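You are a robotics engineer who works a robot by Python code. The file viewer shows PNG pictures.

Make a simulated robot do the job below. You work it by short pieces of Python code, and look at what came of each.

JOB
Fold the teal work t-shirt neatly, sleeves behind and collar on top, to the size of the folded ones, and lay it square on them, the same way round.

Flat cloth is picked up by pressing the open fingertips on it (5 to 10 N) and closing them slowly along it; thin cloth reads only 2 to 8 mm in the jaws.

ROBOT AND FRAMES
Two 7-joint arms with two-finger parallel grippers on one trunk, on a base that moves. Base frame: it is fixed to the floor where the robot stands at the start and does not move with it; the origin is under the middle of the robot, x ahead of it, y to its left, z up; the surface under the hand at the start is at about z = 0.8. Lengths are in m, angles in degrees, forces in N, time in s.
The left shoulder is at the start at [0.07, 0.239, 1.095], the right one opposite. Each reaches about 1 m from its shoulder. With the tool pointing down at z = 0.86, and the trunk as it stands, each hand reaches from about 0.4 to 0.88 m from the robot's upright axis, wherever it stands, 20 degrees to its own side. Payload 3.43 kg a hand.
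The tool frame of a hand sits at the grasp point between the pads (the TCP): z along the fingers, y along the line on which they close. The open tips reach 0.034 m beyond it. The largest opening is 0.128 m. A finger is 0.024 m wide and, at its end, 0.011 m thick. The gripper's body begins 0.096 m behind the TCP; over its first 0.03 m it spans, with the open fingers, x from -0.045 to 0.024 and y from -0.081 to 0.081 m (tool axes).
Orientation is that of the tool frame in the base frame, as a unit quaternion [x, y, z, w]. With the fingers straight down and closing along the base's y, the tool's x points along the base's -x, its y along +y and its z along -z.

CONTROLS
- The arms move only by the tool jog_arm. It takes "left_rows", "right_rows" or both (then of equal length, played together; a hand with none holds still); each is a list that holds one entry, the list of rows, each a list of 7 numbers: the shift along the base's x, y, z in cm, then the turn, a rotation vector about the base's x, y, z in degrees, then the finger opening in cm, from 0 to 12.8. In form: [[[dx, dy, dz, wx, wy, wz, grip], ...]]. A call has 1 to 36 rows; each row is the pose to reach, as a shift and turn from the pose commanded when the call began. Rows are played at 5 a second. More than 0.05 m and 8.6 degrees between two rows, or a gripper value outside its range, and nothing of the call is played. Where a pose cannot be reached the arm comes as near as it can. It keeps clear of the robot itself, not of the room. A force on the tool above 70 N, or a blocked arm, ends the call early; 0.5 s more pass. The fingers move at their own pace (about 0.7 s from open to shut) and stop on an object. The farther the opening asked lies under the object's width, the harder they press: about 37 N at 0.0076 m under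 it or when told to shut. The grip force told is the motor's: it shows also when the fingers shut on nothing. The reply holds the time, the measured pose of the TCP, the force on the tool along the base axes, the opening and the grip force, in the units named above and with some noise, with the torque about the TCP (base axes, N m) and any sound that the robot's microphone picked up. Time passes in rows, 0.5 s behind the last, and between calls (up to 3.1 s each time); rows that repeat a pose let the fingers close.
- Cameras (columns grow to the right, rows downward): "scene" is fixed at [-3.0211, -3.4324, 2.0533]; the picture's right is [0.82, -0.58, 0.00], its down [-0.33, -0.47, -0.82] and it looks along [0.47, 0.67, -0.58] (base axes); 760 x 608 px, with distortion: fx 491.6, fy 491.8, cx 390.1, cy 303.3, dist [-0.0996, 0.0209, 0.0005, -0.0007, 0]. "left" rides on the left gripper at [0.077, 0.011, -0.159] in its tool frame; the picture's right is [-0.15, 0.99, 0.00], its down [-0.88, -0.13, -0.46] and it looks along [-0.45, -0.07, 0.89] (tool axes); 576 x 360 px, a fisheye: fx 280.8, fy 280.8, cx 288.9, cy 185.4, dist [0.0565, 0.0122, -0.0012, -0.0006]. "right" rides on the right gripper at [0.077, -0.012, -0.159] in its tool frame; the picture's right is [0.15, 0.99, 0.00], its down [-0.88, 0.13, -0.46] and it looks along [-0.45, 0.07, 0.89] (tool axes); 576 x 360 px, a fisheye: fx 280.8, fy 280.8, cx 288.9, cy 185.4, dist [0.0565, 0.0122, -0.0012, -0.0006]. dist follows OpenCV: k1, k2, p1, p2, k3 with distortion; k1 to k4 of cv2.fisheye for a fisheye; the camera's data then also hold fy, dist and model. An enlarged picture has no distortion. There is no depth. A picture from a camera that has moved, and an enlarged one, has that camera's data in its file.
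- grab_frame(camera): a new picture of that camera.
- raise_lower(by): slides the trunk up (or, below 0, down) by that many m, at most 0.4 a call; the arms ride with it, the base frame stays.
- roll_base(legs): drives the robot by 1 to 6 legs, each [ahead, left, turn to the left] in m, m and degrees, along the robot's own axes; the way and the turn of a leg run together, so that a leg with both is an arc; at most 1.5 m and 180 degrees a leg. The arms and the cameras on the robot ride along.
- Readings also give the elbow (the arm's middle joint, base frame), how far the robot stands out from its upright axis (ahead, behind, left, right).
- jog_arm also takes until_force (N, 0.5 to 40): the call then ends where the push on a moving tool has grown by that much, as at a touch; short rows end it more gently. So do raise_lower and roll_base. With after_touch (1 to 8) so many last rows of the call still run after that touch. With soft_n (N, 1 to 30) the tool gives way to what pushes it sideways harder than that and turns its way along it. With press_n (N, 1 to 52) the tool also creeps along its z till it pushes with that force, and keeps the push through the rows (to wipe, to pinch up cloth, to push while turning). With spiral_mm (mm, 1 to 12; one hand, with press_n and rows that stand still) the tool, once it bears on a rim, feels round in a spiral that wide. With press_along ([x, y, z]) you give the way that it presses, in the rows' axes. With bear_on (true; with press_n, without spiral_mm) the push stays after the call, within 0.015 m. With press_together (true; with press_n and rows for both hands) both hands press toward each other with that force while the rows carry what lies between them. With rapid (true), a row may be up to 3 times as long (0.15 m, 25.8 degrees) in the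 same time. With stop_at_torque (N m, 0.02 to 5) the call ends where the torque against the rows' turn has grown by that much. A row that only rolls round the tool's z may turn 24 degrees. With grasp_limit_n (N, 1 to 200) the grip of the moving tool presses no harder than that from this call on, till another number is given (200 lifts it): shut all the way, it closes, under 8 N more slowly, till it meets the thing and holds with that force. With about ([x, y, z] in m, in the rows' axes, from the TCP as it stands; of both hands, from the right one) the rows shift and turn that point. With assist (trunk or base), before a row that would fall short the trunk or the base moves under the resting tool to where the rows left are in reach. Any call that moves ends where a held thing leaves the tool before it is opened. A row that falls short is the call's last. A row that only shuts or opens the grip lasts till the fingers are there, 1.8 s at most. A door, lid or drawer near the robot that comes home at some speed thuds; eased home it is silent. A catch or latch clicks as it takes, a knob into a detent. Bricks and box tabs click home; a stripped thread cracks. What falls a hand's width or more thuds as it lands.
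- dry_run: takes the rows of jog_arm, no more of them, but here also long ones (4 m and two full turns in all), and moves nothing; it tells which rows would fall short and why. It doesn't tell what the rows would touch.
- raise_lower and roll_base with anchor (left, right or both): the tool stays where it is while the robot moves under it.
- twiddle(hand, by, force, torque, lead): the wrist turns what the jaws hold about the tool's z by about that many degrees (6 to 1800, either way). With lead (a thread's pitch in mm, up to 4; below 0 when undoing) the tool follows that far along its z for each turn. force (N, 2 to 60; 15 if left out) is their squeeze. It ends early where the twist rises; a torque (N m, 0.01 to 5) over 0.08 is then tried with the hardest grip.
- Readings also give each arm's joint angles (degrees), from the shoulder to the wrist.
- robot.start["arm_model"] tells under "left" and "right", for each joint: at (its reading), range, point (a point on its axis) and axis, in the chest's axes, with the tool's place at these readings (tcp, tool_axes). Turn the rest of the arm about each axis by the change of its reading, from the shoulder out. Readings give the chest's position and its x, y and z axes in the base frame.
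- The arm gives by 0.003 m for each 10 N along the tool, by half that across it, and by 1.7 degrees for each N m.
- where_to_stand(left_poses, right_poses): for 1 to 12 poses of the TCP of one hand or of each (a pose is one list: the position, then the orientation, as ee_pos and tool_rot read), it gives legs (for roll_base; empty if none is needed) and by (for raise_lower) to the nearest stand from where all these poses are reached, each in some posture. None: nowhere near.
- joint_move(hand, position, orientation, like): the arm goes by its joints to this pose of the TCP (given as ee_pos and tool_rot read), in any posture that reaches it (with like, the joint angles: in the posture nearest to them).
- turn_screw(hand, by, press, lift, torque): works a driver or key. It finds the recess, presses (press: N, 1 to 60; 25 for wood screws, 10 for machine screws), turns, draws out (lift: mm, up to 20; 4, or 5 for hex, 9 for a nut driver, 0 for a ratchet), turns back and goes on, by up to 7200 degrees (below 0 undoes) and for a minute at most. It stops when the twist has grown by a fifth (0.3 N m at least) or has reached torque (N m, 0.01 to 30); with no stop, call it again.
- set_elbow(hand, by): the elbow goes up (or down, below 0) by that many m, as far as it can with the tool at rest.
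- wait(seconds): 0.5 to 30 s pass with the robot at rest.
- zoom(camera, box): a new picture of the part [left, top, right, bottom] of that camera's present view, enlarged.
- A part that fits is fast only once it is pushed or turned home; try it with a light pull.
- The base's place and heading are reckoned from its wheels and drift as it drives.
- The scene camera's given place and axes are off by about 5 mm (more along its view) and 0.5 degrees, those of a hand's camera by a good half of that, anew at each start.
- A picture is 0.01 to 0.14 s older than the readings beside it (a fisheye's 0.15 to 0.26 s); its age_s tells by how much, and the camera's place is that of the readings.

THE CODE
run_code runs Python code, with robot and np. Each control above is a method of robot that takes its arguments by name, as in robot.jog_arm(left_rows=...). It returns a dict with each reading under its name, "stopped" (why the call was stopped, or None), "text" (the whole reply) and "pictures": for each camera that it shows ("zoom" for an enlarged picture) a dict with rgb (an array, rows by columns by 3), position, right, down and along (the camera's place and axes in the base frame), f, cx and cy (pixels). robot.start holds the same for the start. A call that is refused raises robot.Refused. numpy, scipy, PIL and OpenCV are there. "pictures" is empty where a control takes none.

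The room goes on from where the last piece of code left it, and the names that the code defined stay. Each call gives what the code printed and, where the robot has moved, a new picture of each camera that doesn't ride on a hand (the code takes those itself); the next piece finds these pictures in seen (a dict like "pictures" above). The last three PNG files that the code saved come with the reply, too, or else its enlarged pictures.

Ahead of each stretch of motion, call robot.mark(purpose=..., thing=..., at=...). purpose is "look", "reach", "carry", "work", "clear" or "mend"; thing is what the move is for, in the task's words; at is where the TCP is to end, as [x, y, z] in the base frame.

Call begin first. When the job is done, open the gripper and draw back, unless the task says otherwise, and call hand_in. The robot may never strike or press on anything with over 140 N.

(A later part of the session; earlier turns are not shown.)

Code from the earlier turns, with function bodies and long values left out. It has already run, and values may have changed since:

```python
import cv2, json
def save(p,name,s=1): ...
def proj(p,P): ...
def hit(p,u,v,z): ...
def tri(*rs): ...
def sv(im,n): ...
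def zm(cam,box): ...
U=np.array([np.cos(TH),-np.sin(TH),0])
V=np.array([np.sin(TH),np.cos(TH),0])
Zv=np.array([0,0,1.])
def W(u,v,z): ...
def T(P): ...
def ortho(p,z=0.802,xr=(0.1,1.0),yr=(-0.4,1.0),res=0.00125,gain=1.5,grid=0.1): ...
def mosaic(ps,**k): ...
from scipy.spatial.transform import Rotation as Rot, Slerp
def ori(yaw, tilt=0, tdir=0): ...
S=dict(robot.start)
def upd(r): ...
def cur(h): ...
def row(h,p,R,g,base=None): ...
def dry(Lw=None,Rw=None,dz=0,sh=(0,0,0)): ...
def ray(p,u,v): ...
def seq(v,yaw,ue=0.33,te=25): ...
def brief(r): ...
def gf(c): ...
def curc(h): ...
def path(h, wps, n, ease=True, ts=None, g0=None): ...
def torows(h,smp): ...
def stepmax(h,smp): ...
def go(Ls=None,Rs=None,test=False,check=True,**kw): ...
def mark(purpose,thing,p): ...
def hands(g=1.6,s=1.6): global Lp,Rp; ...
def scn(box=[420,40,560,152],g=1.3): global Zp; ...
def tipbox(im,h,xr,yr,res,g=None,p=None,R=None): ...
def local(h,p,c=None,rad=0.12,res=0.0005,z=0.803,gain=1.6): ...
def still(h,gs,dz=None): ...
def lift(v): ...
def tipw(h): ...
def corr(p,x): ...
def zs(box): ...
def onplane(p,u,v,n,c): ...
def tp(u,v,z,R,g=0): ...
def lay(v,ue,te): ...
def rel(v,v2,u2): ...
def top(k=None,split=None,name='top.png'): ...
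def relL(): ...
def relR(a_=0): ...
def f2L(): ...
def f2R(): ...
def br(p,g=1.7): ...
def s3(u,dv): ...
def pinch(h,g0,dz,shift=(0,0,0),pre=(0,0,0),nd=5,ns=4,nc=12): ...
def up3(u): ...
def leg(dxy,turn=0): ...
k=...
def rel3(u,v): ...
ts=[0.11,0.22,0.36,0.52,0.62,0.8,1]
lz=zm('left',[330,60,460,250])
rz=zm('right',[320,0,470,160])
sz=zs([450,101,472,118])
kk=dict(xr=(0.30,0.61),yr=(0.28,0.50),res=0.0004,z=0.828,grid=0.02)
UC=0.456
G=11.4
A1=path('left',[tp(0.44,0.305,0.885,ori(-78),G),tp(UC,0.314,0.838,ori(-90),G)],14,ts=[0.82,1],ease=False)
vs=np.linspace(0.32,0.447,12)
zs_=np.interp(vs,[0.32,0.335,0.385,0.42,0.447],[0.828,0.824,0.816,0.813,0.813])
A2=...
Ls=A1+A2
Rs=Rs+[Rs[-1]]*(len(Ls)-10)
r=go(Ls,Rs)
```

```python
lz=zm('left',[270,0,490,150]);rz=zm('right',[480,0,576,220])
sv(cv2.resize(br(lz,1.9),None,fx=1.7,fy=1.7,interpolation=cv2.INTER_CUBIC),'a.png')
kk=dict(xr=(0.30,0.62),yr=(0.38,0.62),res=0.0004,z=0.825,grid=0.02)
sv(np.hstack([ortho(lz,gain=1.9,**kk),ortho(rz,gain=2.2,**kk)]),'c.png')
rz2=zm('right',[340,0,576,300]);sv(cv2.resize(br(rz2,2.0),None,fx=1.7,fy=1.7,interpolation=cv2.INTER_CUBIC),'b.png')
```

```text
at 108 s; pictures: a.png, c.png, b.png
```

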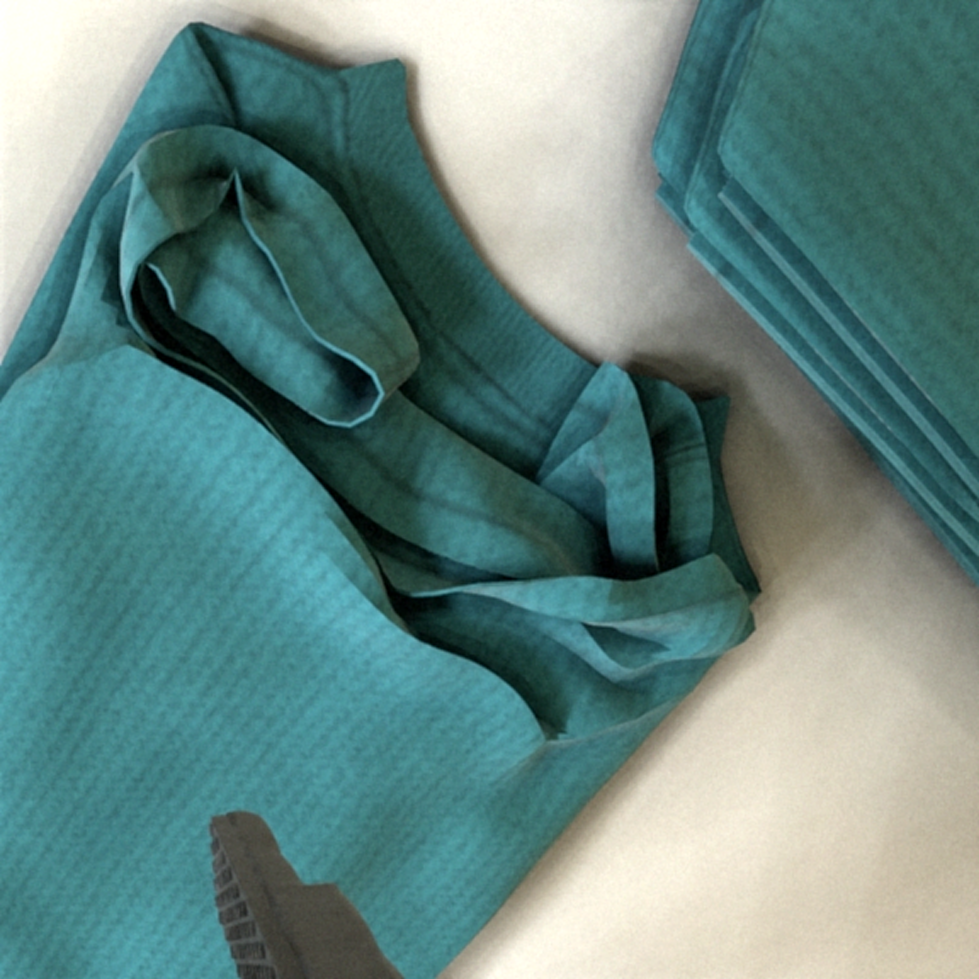

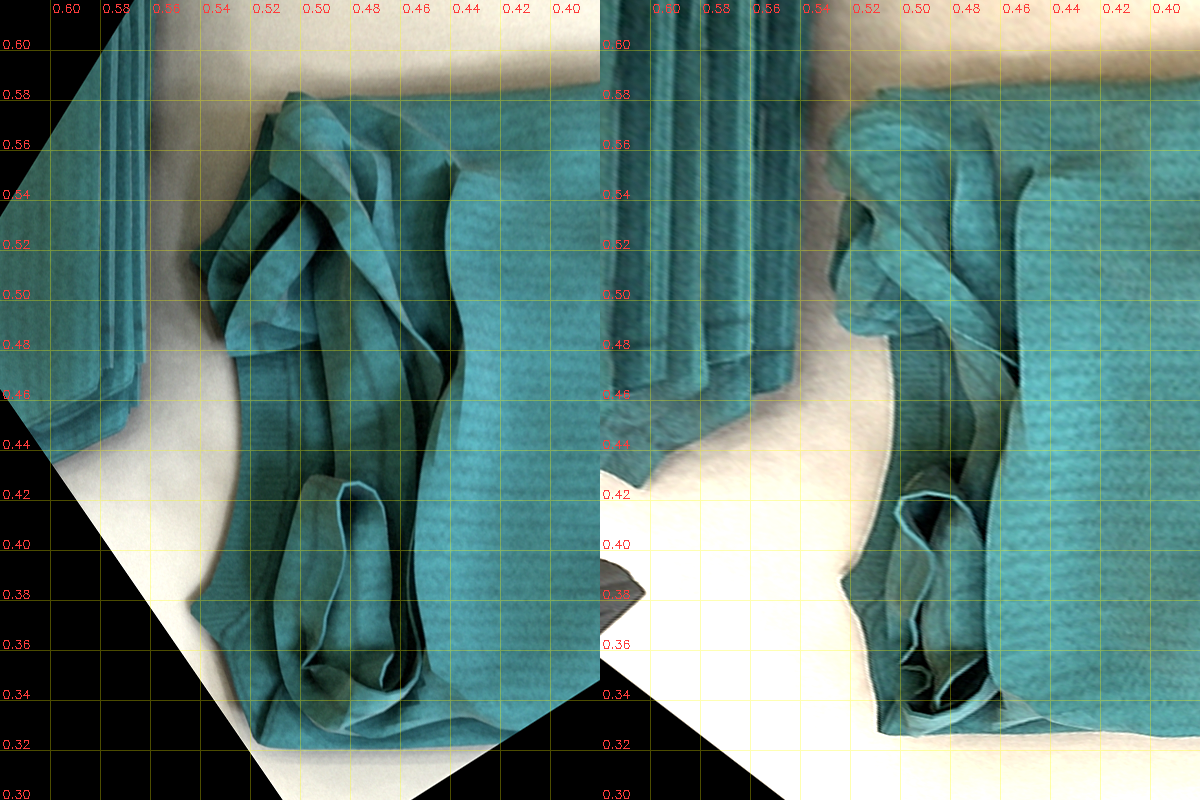

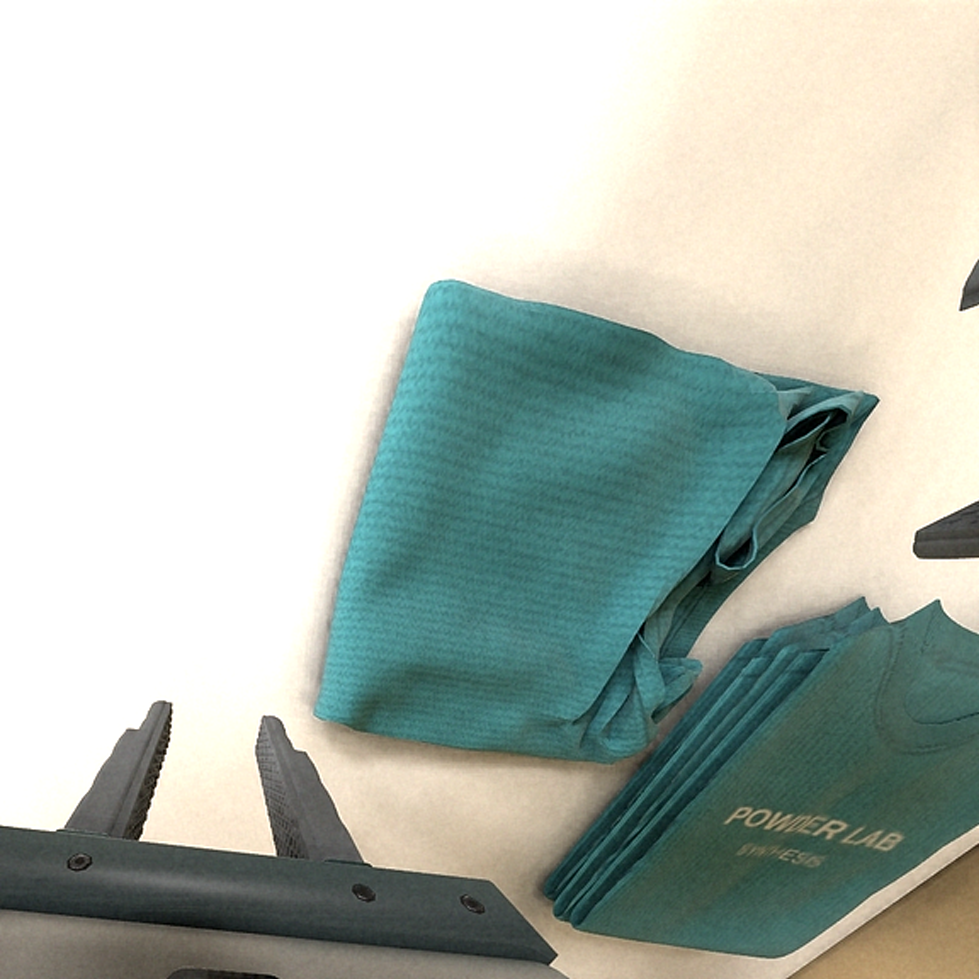

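```python
UC=0.453;G=11.4
Ls=path('left',[tp(0.445,0.425,0.90,ori(-83),G),tp(UC,0.436,0.85,ori(-90),G)],12,ts=[0.75,1])
Rs=path('right',[tp(0.47,0.245,0.885,ori(0),5),tp(0.455,0.268,0.826,ori(0),5)],12,ts=[0.65,1])
mark('mend','hem of the teal work t-shirt',W(UC,0.528,0.843))
r=go(Ls,Rs)
if r:
    p,R=curc('right')
    r=go(None,[(p+Zv*d_,R,5) for d_ in(-0.005,-0.009,-0.011,-0.012,-0.012,-0.012)],press_n=11,bear_on=True)
    hands(); sv(local('left',Lp,rad=0.16,z=0.82),'a.png')
```

```text
t 110.4 stopped None
  left uvz [0.4525 0.4365 0.8837] F [-0.1, 4.0, -1.1] gap 0.1137 gf 0.0 q [76.7, 25.9, -100.8, 109.4, 73.0, -78.7, -6.6] elb [0.421, 0.736, 1.198]
  right uvz [0.4548 0.2687 0.8597] F [0.6, -0.5, 0.5] gap 0.0501 gf 0.1 q [71.7, 29.1, -98.2, 110.3, -111.3, 80.3, -92.7] elb [0.402, -0.081, 1.168]
  base [-0.0363, 0.3343, -0.2] chest [-0.0309, 0.3387, 1.2952] [0.59, 0.3, 0.47, 0.49]
t 111.8 stopped None
  left uvz [0.4524 0.4363 0.8834] F [-0.2, 4.1, -0.9] gap 0.1137 gf 0.0 q [76.7, 25.9, -100.8, 109.2, 73.0, -78.6, -6.7] elb [0.421, 0.736, 1.198]
  right uvz [0.4547 0.2689 0.8416] F [-0.5, -2.9, 11.7] gap 0.0498 gf 0.0 q [70.0, 28.9, -98.8, 108.7, -112.9, 78.6, -93.5] elb [0.399, -0.08, 1.158]
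  base [-0.0364, 0.3343, -0.3] chest [-0.0319, 0.3387, 1.2952] [0.59, 0.3, 0.47, 0.49]
at 112 s; pictures: scene, hands.png, a.png
```

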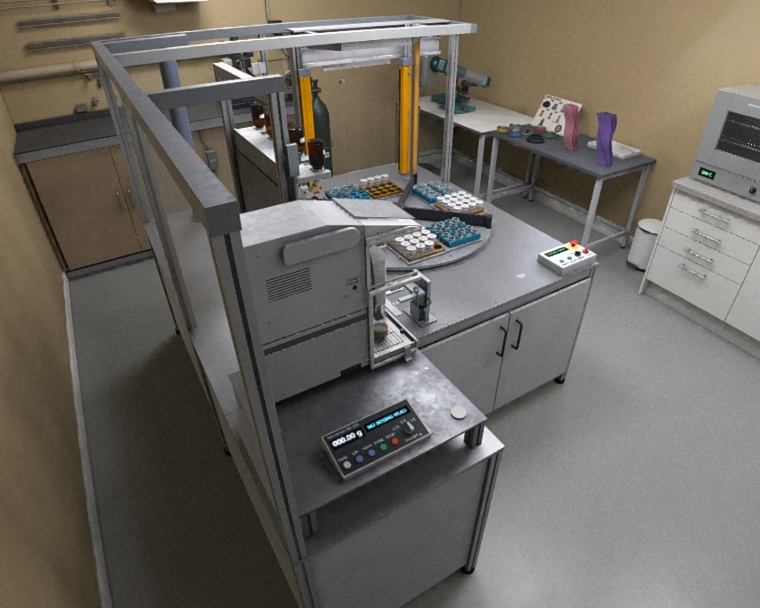

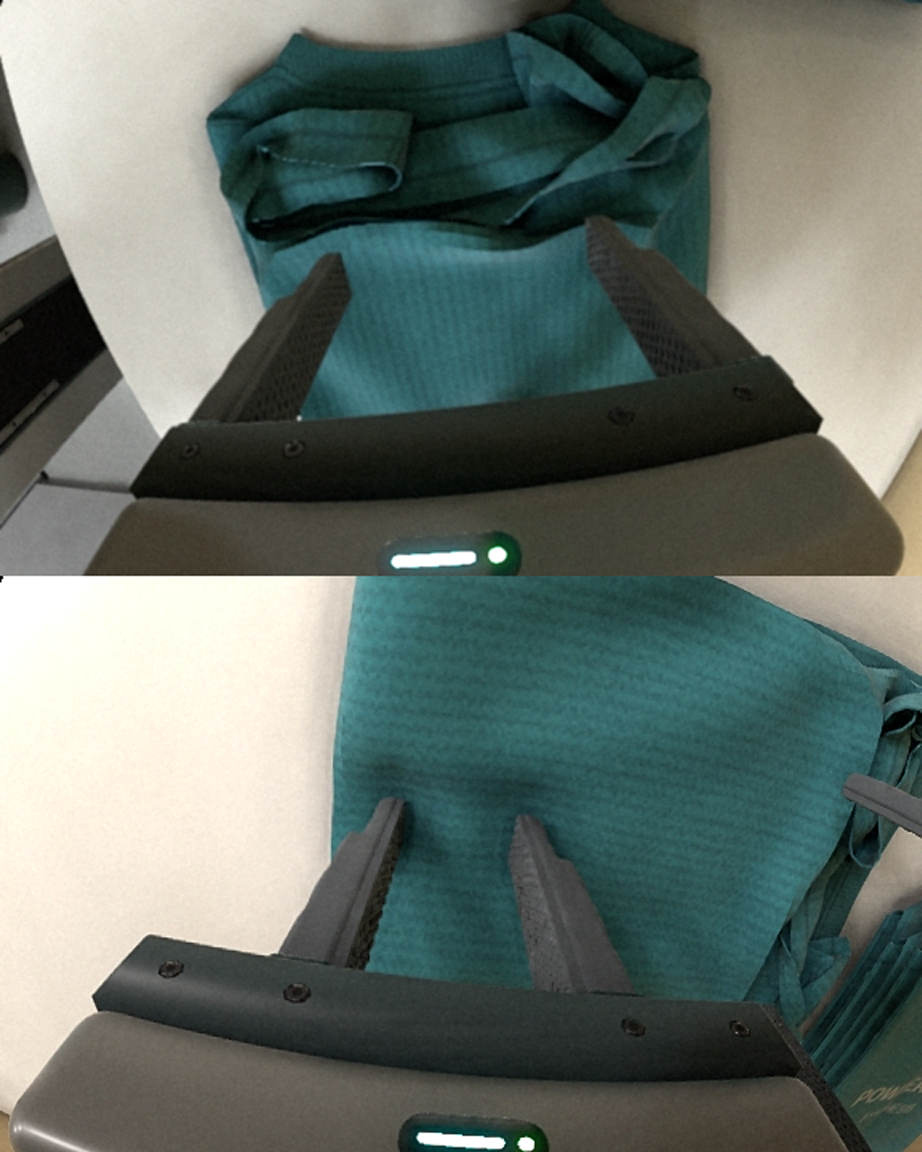

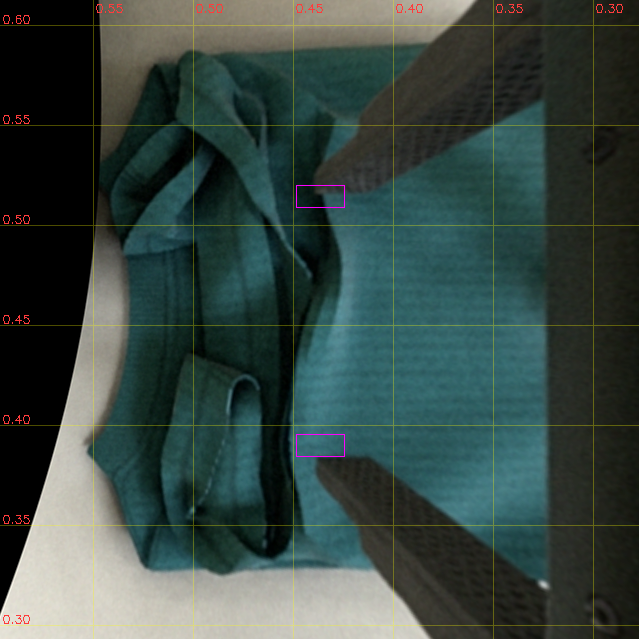

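```python
vs=np.linspace(0.44,0.529,13); zs_=np.interp(vs,[0.44,0.47,0.50,0.53],[0.817,0.813,0.811,0.810])
Ls=[tp(UC,0.436,0.838,ori(-90),G),tp(UC,0.436,0.824,ori(-90),G)]+[tp(UC,v,z_,ori(-90),G) for v,z_ in zip(vs,zs_)]
Ls+=[tp(UC,0.531,0.813,ori(-90),G),tp(UC,0.531,0.83,ori(-90),G),tp(UC,0.527,0.862,ori(-90),G),tp(UC,0.515,0.895,ori(-88),G),tp(0.45,0.50,0.918,ori(-85),G),tp(0.448,0.49,0.928,ori(-83),G)]
r=go(Ls,None)
if r:
    hands();sv(br(zs([446,98,468,115]),2.0),'b.png')
    lz=zm('left',[150,40,430,260]);sv(cv2.resize(br(lz,2.0),None,fx=1.7,fy=1.7,interpolation=cv2.INTER_CUBIC),'a.png')
```

```text
t 117.2 stopped None
  left uvz [0.4479 0.4906 0.9617] F [0.0, 4.1, -1.5] gap 0.1137 gf 0.0 q [83.6, 34.2, -97.7, 117.0, 80.1, -82.5, -2.3] elb [0.404, 0.792, 1.25]
  right uvz [0.4548 0.2695 0.8416] F [0.0, -3.2, 11.3] gap 0.0498 gf 0.0 q [70.1, 28.9, -98.8, 108.7, -112.9, 78.6, -93.5] elb [0.399, -0.079, 1.157]
  base [-0.0364, 0.3343, -0.2] chest [-0.032, 0.3391, 1.2951] [0.59, 0.3, 0.52, 0.49]
at 117 s; pictures: scene, hands.png, b.png, a.png
```

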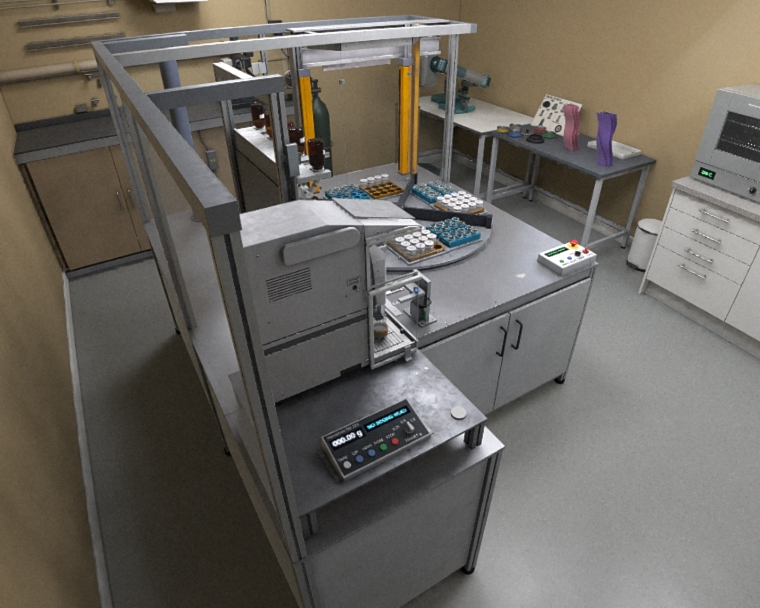

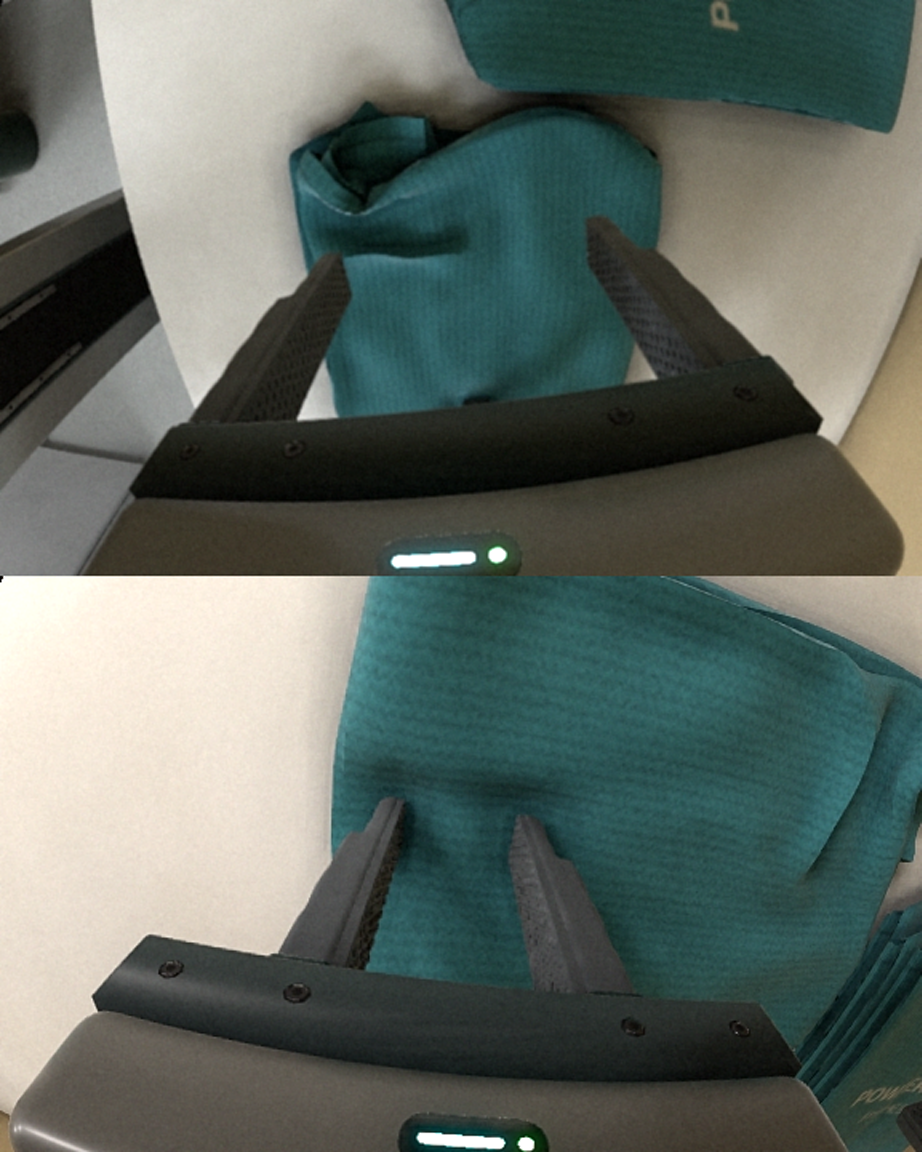

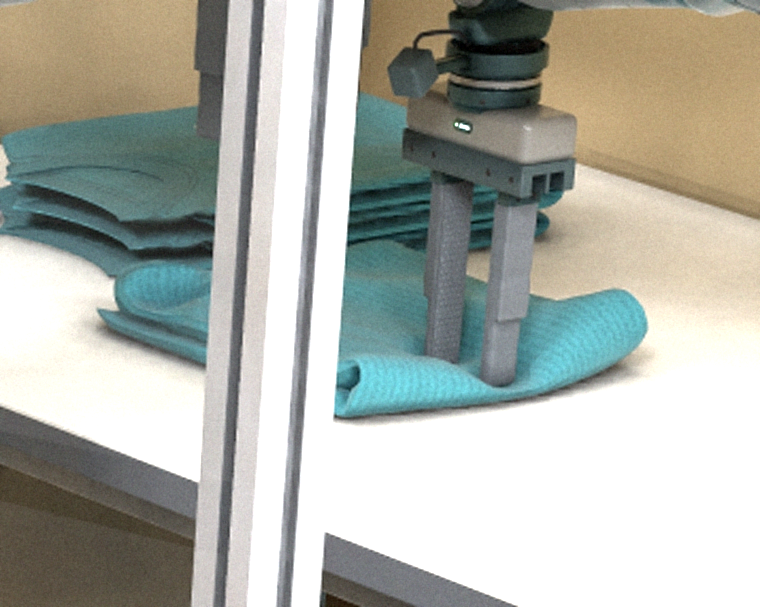

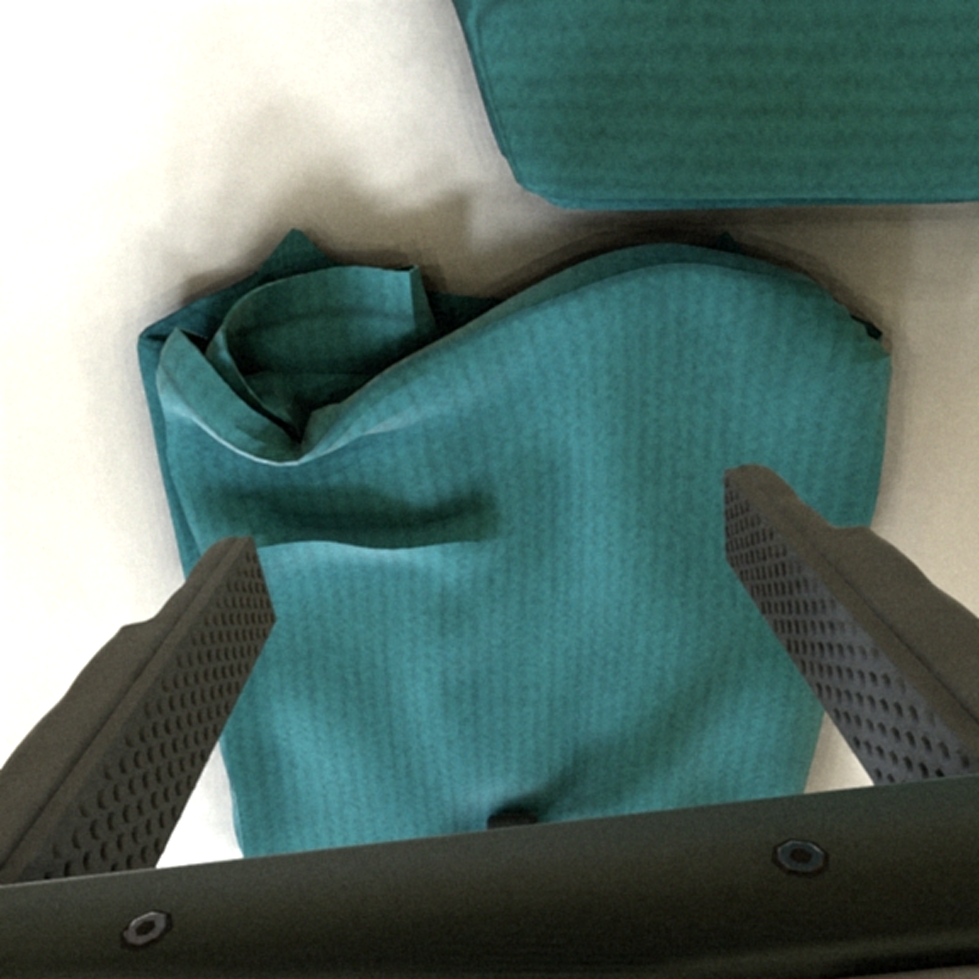

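```python
kk=dict(xr=(0.28,0.62),yr=(0.38,0.62),res=0.0004,grid=0.02)
sv(np.hstack([ortho(lz,gain=2,z=0.812,**kk),ortho(lz,gain=2,z=0.835,**kk)]),'c.png')
```

```text
at 117 s; pictures: c.png
```

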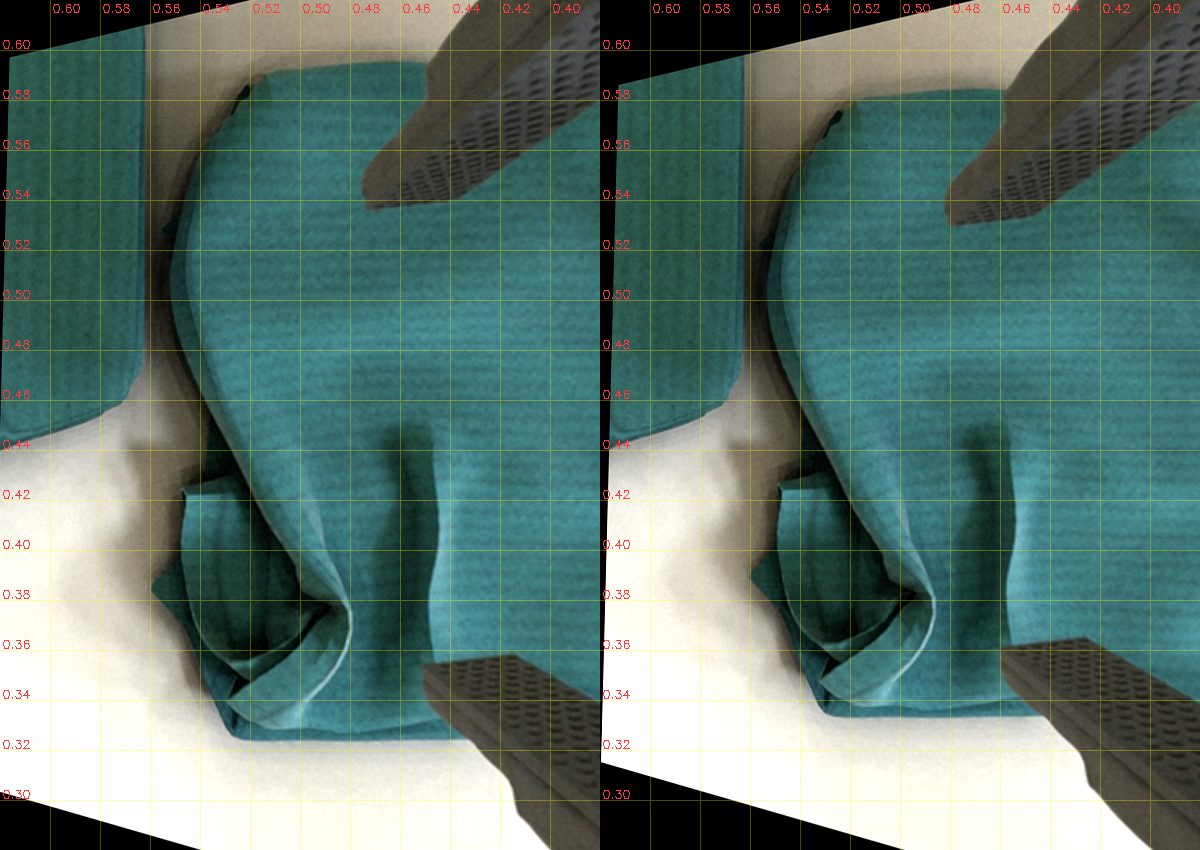

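```python
U2=0.380;G2=2.6
A1=path('left',[tp(0.395,0.468,0.88,ori(-90),3.5),tp(U2,0.464,0.83,ori(-90),G2)],7,ease=False)
vs=np.linspace(0.468,0.553,12); zs_=np.interp(vs,[0.468,0.49,0.52,0.553],[0.816,0.813,0.810,0.8085])
A2=[tp(U2,0.464,0.82,ori(-90),G2)]+[tp(U2,v,z_,ori(-90),G2) for v,z_ in zip(vs,zs_)]
A2+=[tp(U2,0.555,0.812,ori(-90),G2),tp(U2,0.555,0.83,ori(-90),G2),tp(U2+0.003,0.55,0.862,ori(-88),3),tp(0.39,0.535,0.895,ori(-82),3.5),tp(0.395,0.515,0.925,ori(-75),4),tp(0.40,0.495,0.945,ori(-68),4.5),tp(0.40,0.48,0.955,ori(-62),5)]
Ls=A1+A2
mark('mend','hem of the teal work t-shirt',A2[12][0])
r=go(Ls,None)
if r:
    hands();sv(br(zs([446,98,468,115]),2.0),'b.png')
    lz=zm('left',[150,0,450,260]);sv(cv2.resize(br(lz,2.0),None,fx=1.7,fy=1.7,interpolation=cv2.INTER_CUBIC),'a.png')
```

```text
t 123.2 stopped None
  left uvz [0.3999 0.4805 0.9886] F [-0.6, 3.1, -1.2] gap 0.0496 gf 0.2 q [85.3, 34.3, -96.4, 126.1, 81.4, -85.1, 27.3] elb [0.404, 0.793, 1.261]
  right uvz [0.4549 0.2695 0.8415] F [-0.5, -0.9, 11.4] gap 0.0501 gf 0.0 q [70.1, 29.0, -98.7, 108.7, -112.8, 78.5, -93.6] elb [0.399, -0.08, 1.157]
  base [-0.0364, 0.3343, -0.2] chest [-0.0324, 0.3392, 1.2943] [0.55, 0.3, 0.52, 0.49]
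at 123 s; pictures: scene, hands.png, b.png, a.png
```

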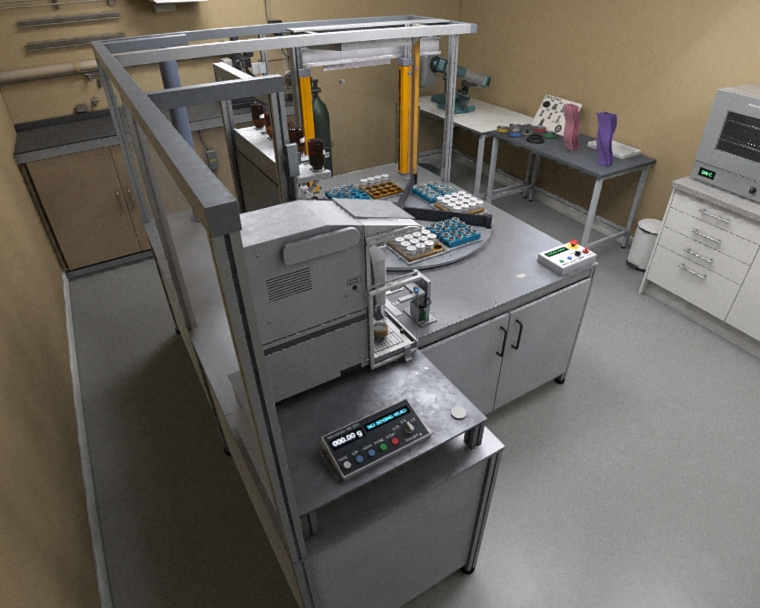

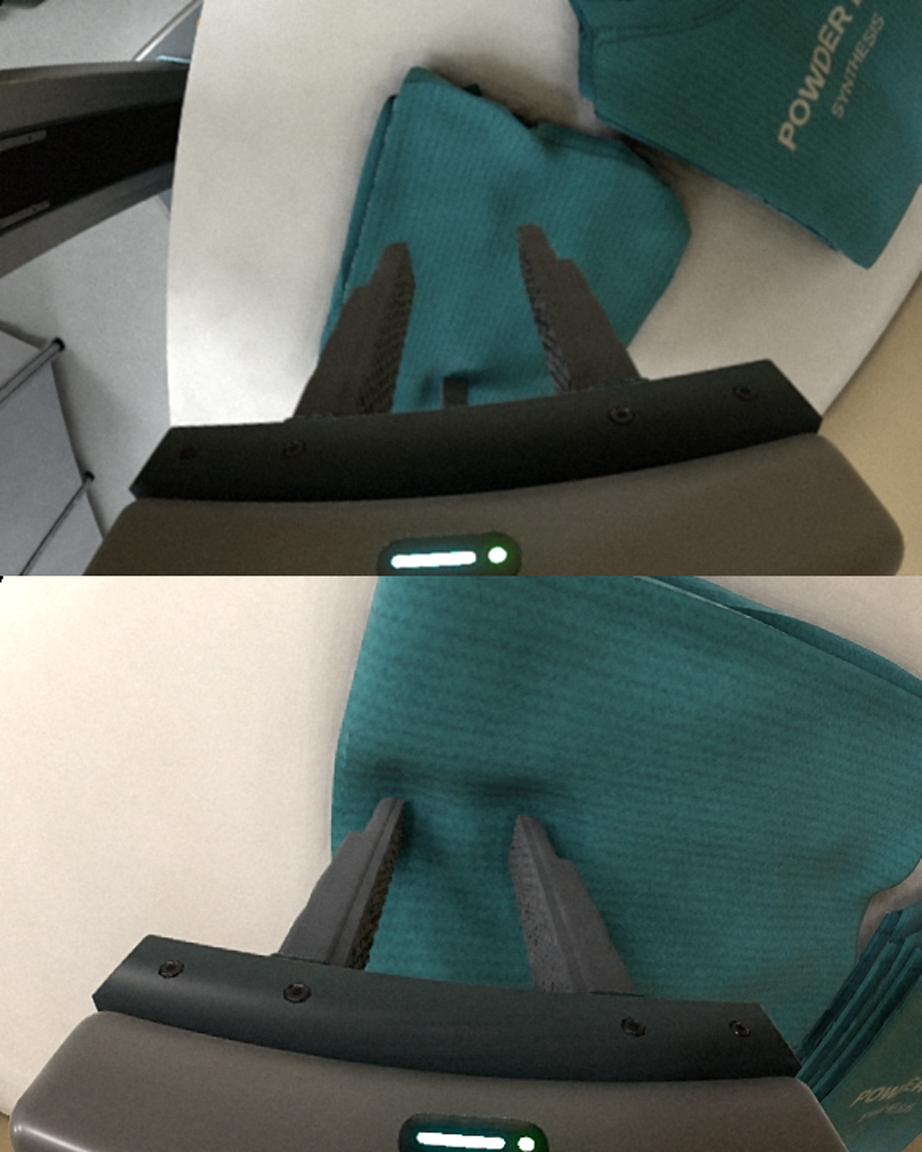

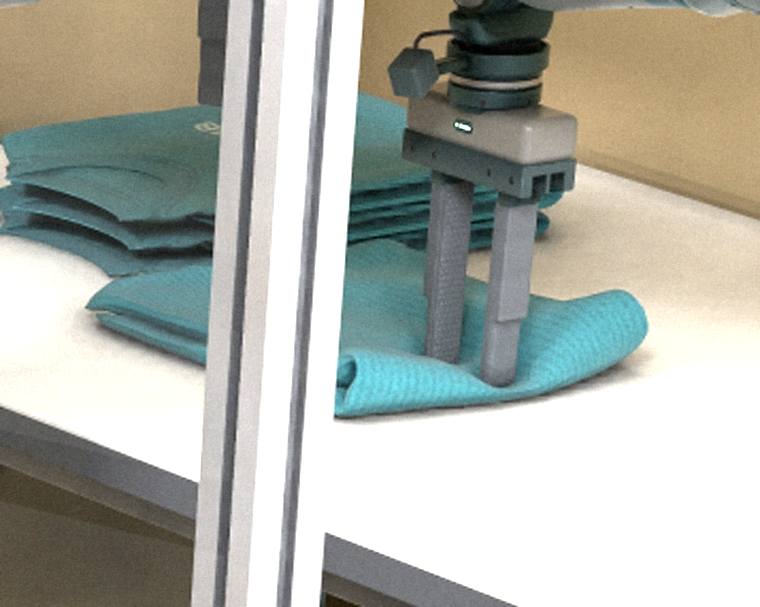

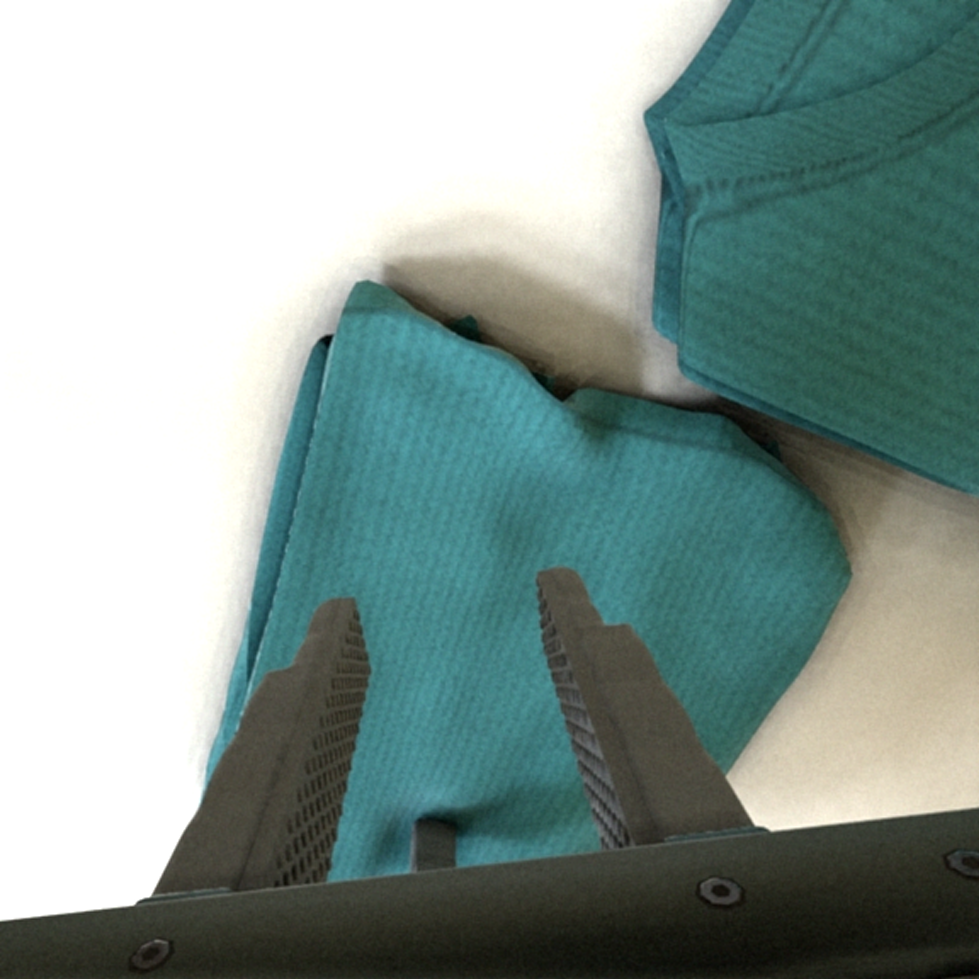

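```python
cz=zm('left',[0,0,160,220]);sv(cv2.resize(br(cz,2.5),None,fx=1.5,fy=1.5),'a.png')
bx,by,bh=S['robot x, y, heading']
for nm,(u_,v_) in dict(rearleft=(100,64),frontleft=(100,103),frontright=(100,222),b1=(100,112),b2=(100,200)).items():
    o,d=ray(Lp,u_/1.6,v_/1.6); print(nm,[(round(x,2),round(float(o[1]+d[1]*(bx+x-o[0])/d[0]-by),3)) for x in(0.05,0,-0.05,-0.1,-0.2)])
```

```text
rearleft [(0.05, 0.145), (0, 0.139), (-0.05, 0.132), (-0.1, 0.125), (-0.2, 0.111)]
frontleft [(0.05, 0.102), (0, 0.089), (-0.05, 0.077), (-0.1, 0.065), (-0.2, 0.04)]
frontright [(0.05, -0.043), (0, -0.074), (-0.05, -0.104), (-0.1, -0.135), (-0.2, -0.197)]
b1 [(0.05, 0.091), (0, 0.078), (-0.05, 0.064), (-0.1, 0.05), (-0.2, 0.023)]
b2 [(0.05, -0.015), (0, -0.042), (-0.05, -0.069), (-0.1, -0.096), (-0.2, -0.151)]
at 123 s; pictures: a.png
```

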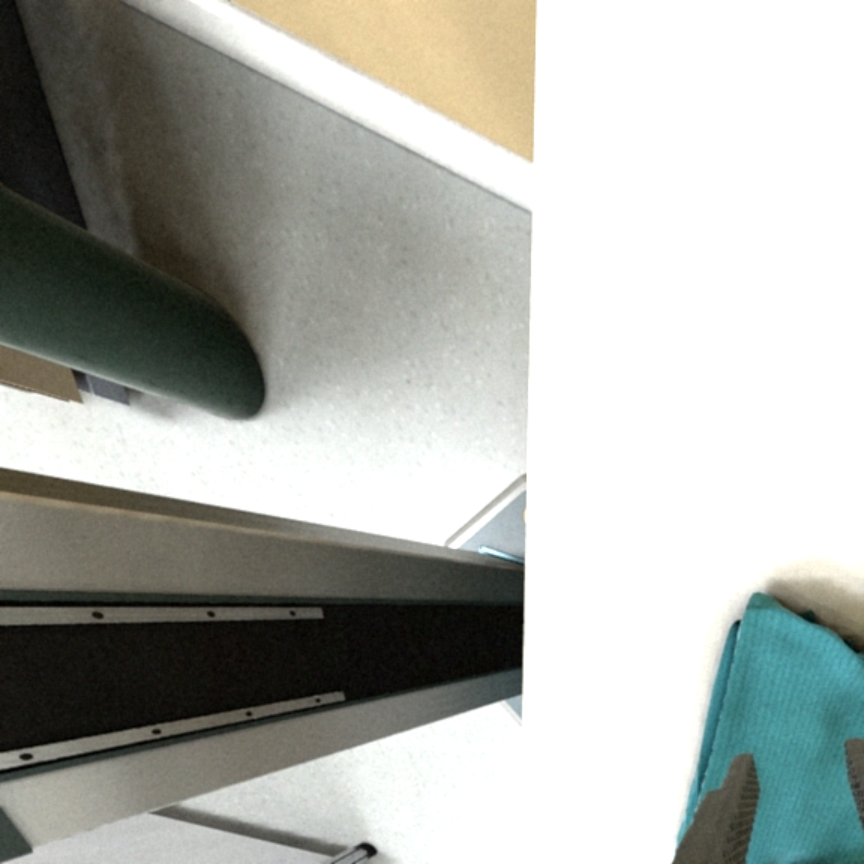

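```python
def elbow_out(Sh,Wr):
    d=np.linalg.norm(Wr-Sh); n=(Wr-Sh)/d
    if d>0.767: return d,Wr@V
    al=(0.4296**2-0.338**2+d*d)/(2*d); r_=np.sqrt(max(0.4296**2-al**2,0))
    return d,(Sh+al*n)@V+r_*np.sqrt(1-(n@V)**2)
def layS(v,te=-8,u0=0.40):
    return [tp(u0,v,1.215,ori(-92,10)),tp(0.47,v,1.17,ori(-92,6)),tp(0.60,v,1.04,ori(-92,0)),tp(0.70,v,0.94,ori(-92,te*0.7)),tp(0.765,v,0.875,ori(-92,te))]
best=[]
for h in range(0,41,5):
  for y in np.arange(0.2,0.52,0.02):
    for x in np.arange(0.04,0.19,0.01):
        c,s=np.cos(np.radians(h)),np.sin(np.radians(h));Rm=np.array([[c,-s,0],[s,c,0],[0,0,1]]);B=np.array([x,y,0])
        clr=0.157-max((B+Rm@np.array([-0.04,sg*0.115,0]))@U for sg in(-1,1))
        SL=B+Rm@np.array([0.073,0.239,1.295]);SR=B+Rm@np.array([0.073,-0.239,1.295])
        el=[elbow_out(SL,p-R.apply([0,0,0.236])) for p,R,g in layS(0.805)];er=[elbow_out(SR,p-R.apply([0,0,0.236])) for p,R,g in layS(0.59)]
        dm=max(el[-1][0],er[-1][0]);ev=max(e[1] for e in el)
        sc_=min((clr-0.03)/0.03,(0.762-dm)/0.015,(0.935-ev)/0.03)
        best.append((round(sc_,2),h,round(x,2),round(y,2),round(clr,3),round(el[-1][0],3),round(er[-1][0],3),round(ev,3)))
best.sort(reverse=True)
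for b_ in best[:12]: print([float(x) for x in b_])
```

```text
[-0.39, 15.0, 0.14, 0.26, 0.034, 0.756, 0.765, 0.947]
[-0.4, 15.0, 0.15, 0.26, 0.024, 0.747, 0.758, 0.947]
[-0.52, 10.0, 0.17, 0.26, 0.014, 0.71, 0.764, 0.948]
[-0.54, 15.0, 0.16, 0.26, 0.014, 0.738, 0.75, 0.947]
[-0.56, 20.0, 0.15, 0.26, 0.013, 0.767, 0.737, 0.946]
[-0.58, 15.0, 0.16, 0.24, 0.013, 0.745, 0.764, 0.928]
[-0.6, 15.0, 0.15, 0.24, 0.023, 0.754, 0.771, 0.927]
[-0.62, 10.0, 0.16, 0.26, 0.024, 0.719, 0.771, 0.947]
[-0.69, 15.0, 0.13, 0.26, 0.044, 0.766, 0.772, 0.946]
[-0.8, 20.0, 0.15, 0.24, 0.012, 0.774, 0.75, 0.926]
[-0.85, 10.0, 0.18, 0.26, 0.004, 0.7, 0.757, 0.949]
[-0.87, 15.0, 0.17, 0.26, 0.004, 0.729, 0.743, 0.948]
at 123 s; pictures: none, as the robot has not moved
```

```python
def search(vl,vr,te,zs_,first):
  best=[]
  for h in (5,10,12,15,18,20,25):
    c,s=np.cos(np.radians(h)),np.sin(np.radians(h));Rm=np.array([[c,-s,0],[s,c,0],[0,0,1]])
    WL=[p-R.apply([0,0,0.236]) for p,R,g in layS(vl,te)[first:]];WR=[p-R.apply([0,0,0.236]) for p,R,g in layS(vr,te)[first:]]
    for y in np.arange(0.14,0.40,0.01):
      for x in np.arange(0.06,0.17,0.01):
        B=np.array([x,y,0])
        clr=0.157-max((B+Rm@np.array([-0.04,sg*0.115,0]))@U for sg in(-1,1))
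        SL=B+Rm@np.array([0.073,0.239,zs_]);SR=B+Rm@np.array([0.073,-0.239,zs_])
        el=[elbow_out(SL,w) for w in WL];dr=np.linalg.norm(WR[-1]-SR)
        dm=max(el[-1][0],dr);ev=max(e[1] for e in el)
        sc_=min((clr-0.03)/0.03,(0.762-dm)/0.015,(0.935-ev)/0.03)
        best.append((round(sc_,2),h,round(x,2),round(y,2),round(clr,3),round(el[-1][0],3),round(dr,3),round(ev,3)))
  best.sort(reverse=True);return [float(x) for x in best[0]]
for vl,vr in((0.80,0.595),(0.79,0.605)):
  for te in(0,-4):
    for zs_ in(1.295,1.17):
      for first in(0,1,2):
        print(vl,te,zs_,first,search(vl,vr,te,zs_,first))
```

```text
0.8 0 1.295 0 [0.3, 18.0, 0.12, 0.24, 0.046, 0.757, 0.757, 0.925]
0.8 0 1.295 1 [0.3, 18.0, 0.12, 0.24, 0.046, 0.757, 0.757, 0.92]
0.8 0 1.295 2 [0.67, 15.0, 0.12, 0.27, 0.054, 0.735, 0.75, 0.915]
0.8 0 1.17 0 [0.67, 18.0, 0.11, 0.24, 0.056, 0.752, 0.75, 0.914]
0.8 0 1.17 1 [0.73, 18.0, 0.11, 0.25, 0.057, 0.749, 0.743, 0.913]
0.8 0 1.17 2 [1.1, 15.0, 0.11, 0.27, 0.064, 0.73, 0.743, 0.902]
0.8 -4 1.295 0 [-0.02, 18.0, 0.13, 0.25, 0.037, 0.762, 0.756, 0.936]
0.8 -4 1.295 1 [0.02, 18.0, 0.13, 0.25, 0.037, 0.762, 0.756, 0.931]
0.8 -4 1.295 2 [0.41, 15.0, 0.13, 0.27, 0.044, 0.743, 0.756, 0.919]
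0.8 -4 1.17 0 [0.35, 18.0, 0.12, 0.25, 0.047, 0.756, 0.749, 0.925]
0.8 -4 1.17 1 [0.44, 15.0, 0.13, 0.25, 0.043, 0.735, 0.755, 0.922]
0.8 -4 1.17 2 [0.82, 15.0, 0.11, 0.28, 0.065, 0.744, 0.75, 0.91]
0.79 0 1.295 0 [0.21, 18.0, 0.13, 0.24, 0.036, 0.744, 0.758, 0.926]
0.79 0 1.295 1 [0.26, 20.0, 0.12, 0.25, 0.043, 0.758, 0.749, 0.927]
0.79 0 1.295 2 [0.8, 18.0, 0.11, 0.28, 0.059, 0.75, 0.745, 0.91]
0.79 0 1.17 0 [0.54, 18.0, 0.12, 0.24, 0.046, 0.739, 0.75, 0.915]
0.79 0 1.17 1 [0.77, 18.0, 0.11, 0.25, 0.057, 0.745, 0.75, 0.912]
0.79 0 1.17 2 [1.14, 18.0, 0.1, 0.28, 0.068, 0.745, 0.738, 0.896]
0.79 -4 1.295 0 [-0.1, 18.0, 0.14, 0.25, 0.027, 0.749, 0.756, 0.936]
0.79 -4 1.295 1 [-0.09, 20.0, 0.13, 0.26, 0.033, 0.763, 0.748, 0.938]
0.79 -4 1.295 2 [0.39, 18.0, 0.12, 0.29, 0.049, 0.755, 0.745, 0.923]
0.79 -4 1.17 0 [0.38, 18.0, 0.12, 0.25, 0.047, 0.753, 0.756, 0.924]
0.79 -4 1.17 1 [0.39, 18.0, 0.12, 0.25, 0.047, 0.753, 0.756, 0.915]
0.79 -4 1.17 2 [0.79, 18.0, 0.11, 0.29, 0.059, 0.75, 0.737, 0.91]
at 123 s; pictures: none, as the robot has not moved
```

```python
def emul(wps,cand,dz):
    bx,by,bh=S['robot x, y, heading'];Rr=Rot.from_euler('z',bh-cand[2],degrees=True)
    return [(np.array([bx,by,0])+Rr.apply(w[0]-np.array([cand[0],cand[1],0]))-Zv*dz,Rr*w[1]) for w in wps]
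def pair(cu,cv,z,ang,half,tilt=0):
    # ang: direction (table frame, deg) from left hand to right hand; tilt>0 leans tips toward the tool-side normal (ang+90)
    e=np.array([np.cos(np.radians(ang)),np.sin(np.radians(ang))]);R=ori(ang,tilt,ang+90)
    return tp(cu-half*e[0],cv-half*e[1],z,R),tp(cu+half*e[0],cv+half*e[1],z,R)
HB=tuple(S['robot x, y, heading']);HC=(0.115,0.25,17);HALF=0.099
PB=[pair(0.456,0.225,0.86,0,HALF,4),pair(0.456,0.225,0.807,0,HALF,4),pair(0.456,0.25,0.98,0,HALF,8),pair(0.456,0.30,1.14,0,HALF,5),pair(0.45,0.33,1.23,-15,HALF,5)]
PC=[pair(0.52,0.52,1.23,-35,HALF,8),pair(0.44,0.64,1.23,-70,HALF,10),pair(0.40,0.705,1.215,-92,HALF,12),pair(0.47,0.703,1.17,-92,HALF,8),pair(0.6,0.70,1.04,-92,HALF,2),pair(0.7,0.697,0.94,-92,HALF,0),pair(0.762,0.695,0.875,-92,HALF,0),pair(0.775,0.695,0.865,-92,HALF,0)]
for dz in(-0.10,-0.07,-0.13):
  for HC in((0.115,0.25,17),(0.125,0.25,17)):
    Lw=emul([p[0] for p in PB],HB,dz)+emul([p[0] for p in PC],HC,dz);Rw=emul([p[1] for p in PB],HB,dz)+emul([p[1] for p in PC],HC,dz)
    print(dz,HC,dry(Lw,Rw))
```

```text
-0.1 (0.115, 0.25, 17) every row is in reach
-0.1 (0.125, 0.25, 17) every row is in reach
-0.07 (0.115, 0.25, 17) every row is in reach
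-0.07 (0.125, 0.25, 17) every row is in reach
-0.13 (0.115, 0.25, 17) every row is in reach
-0.13 (0.125, 0.25, 17) every row is in reach
at 123 s; pictures: scene
```

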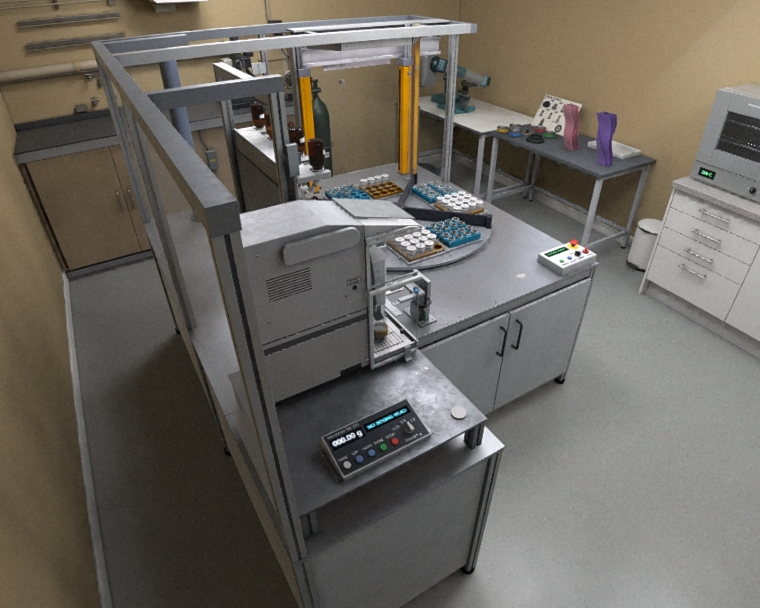

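```python
pl,pr=pair(0.456,0.225,0.958,0,HALF,4)
Rs=path('right',[tp(0.457,0.267,0.85,ori(0),5),tp(0.52,0.24,0.93,ori(0,3,90),4.6),(pr[0],pr[1],4.4)],14)
Ls=path('left',[tp(0.37,0.36,0.958,ori(-28,2,90),4.6),(pl[0],pl[1],4.4)],14)
mark('reach','folded teal work t-shirt',pl[0]-0.15*Zv)
r=go(Ls,Rs)
if r:
    hands();sv(br(zs([446,98,474,119]),2.0),'b.png')
    k=dict(xr=(0.27,0.65),yr=(0.1,0.65),res=0.0006,z=0.818,grid=0.05,gain=1.7)
    la=zm('left',[200,30,576,260]);ra=zm('right',[200,0,576,230])
    sv(np.vstack([ortho(la,**k),ortho(ra,**k)]),'a.png')
```

```text
t 126.6 stopped None
  left uvz [0.3574 0.222  0.9912] F [-0.2, 0.5, 0.3] gap 0.0448 gf 0.1 q [82.4, -4.5, -93.6, 106.5, 82.7, -93.1, 108.1] elb [0.454, 0.512, 1.238]
  right uvz [0.5547 0.2213 0.9873] F [0.8, -0.2, 0.0] gap 0.0451 gf 0.1 q [82.2, 35.0, -89.6, 102.1, -96.3, 84.1, -109.5] elb [0.399, -0.12, 1.246]
  base [-0.0364, 0.3343, -0.2] chest [-0.0308, 0.3374, 1.2953] [0.65, 0.3, 0.3, 0.53]
at 127 s; pictures: scene, hands.png, b.png, a.png
```

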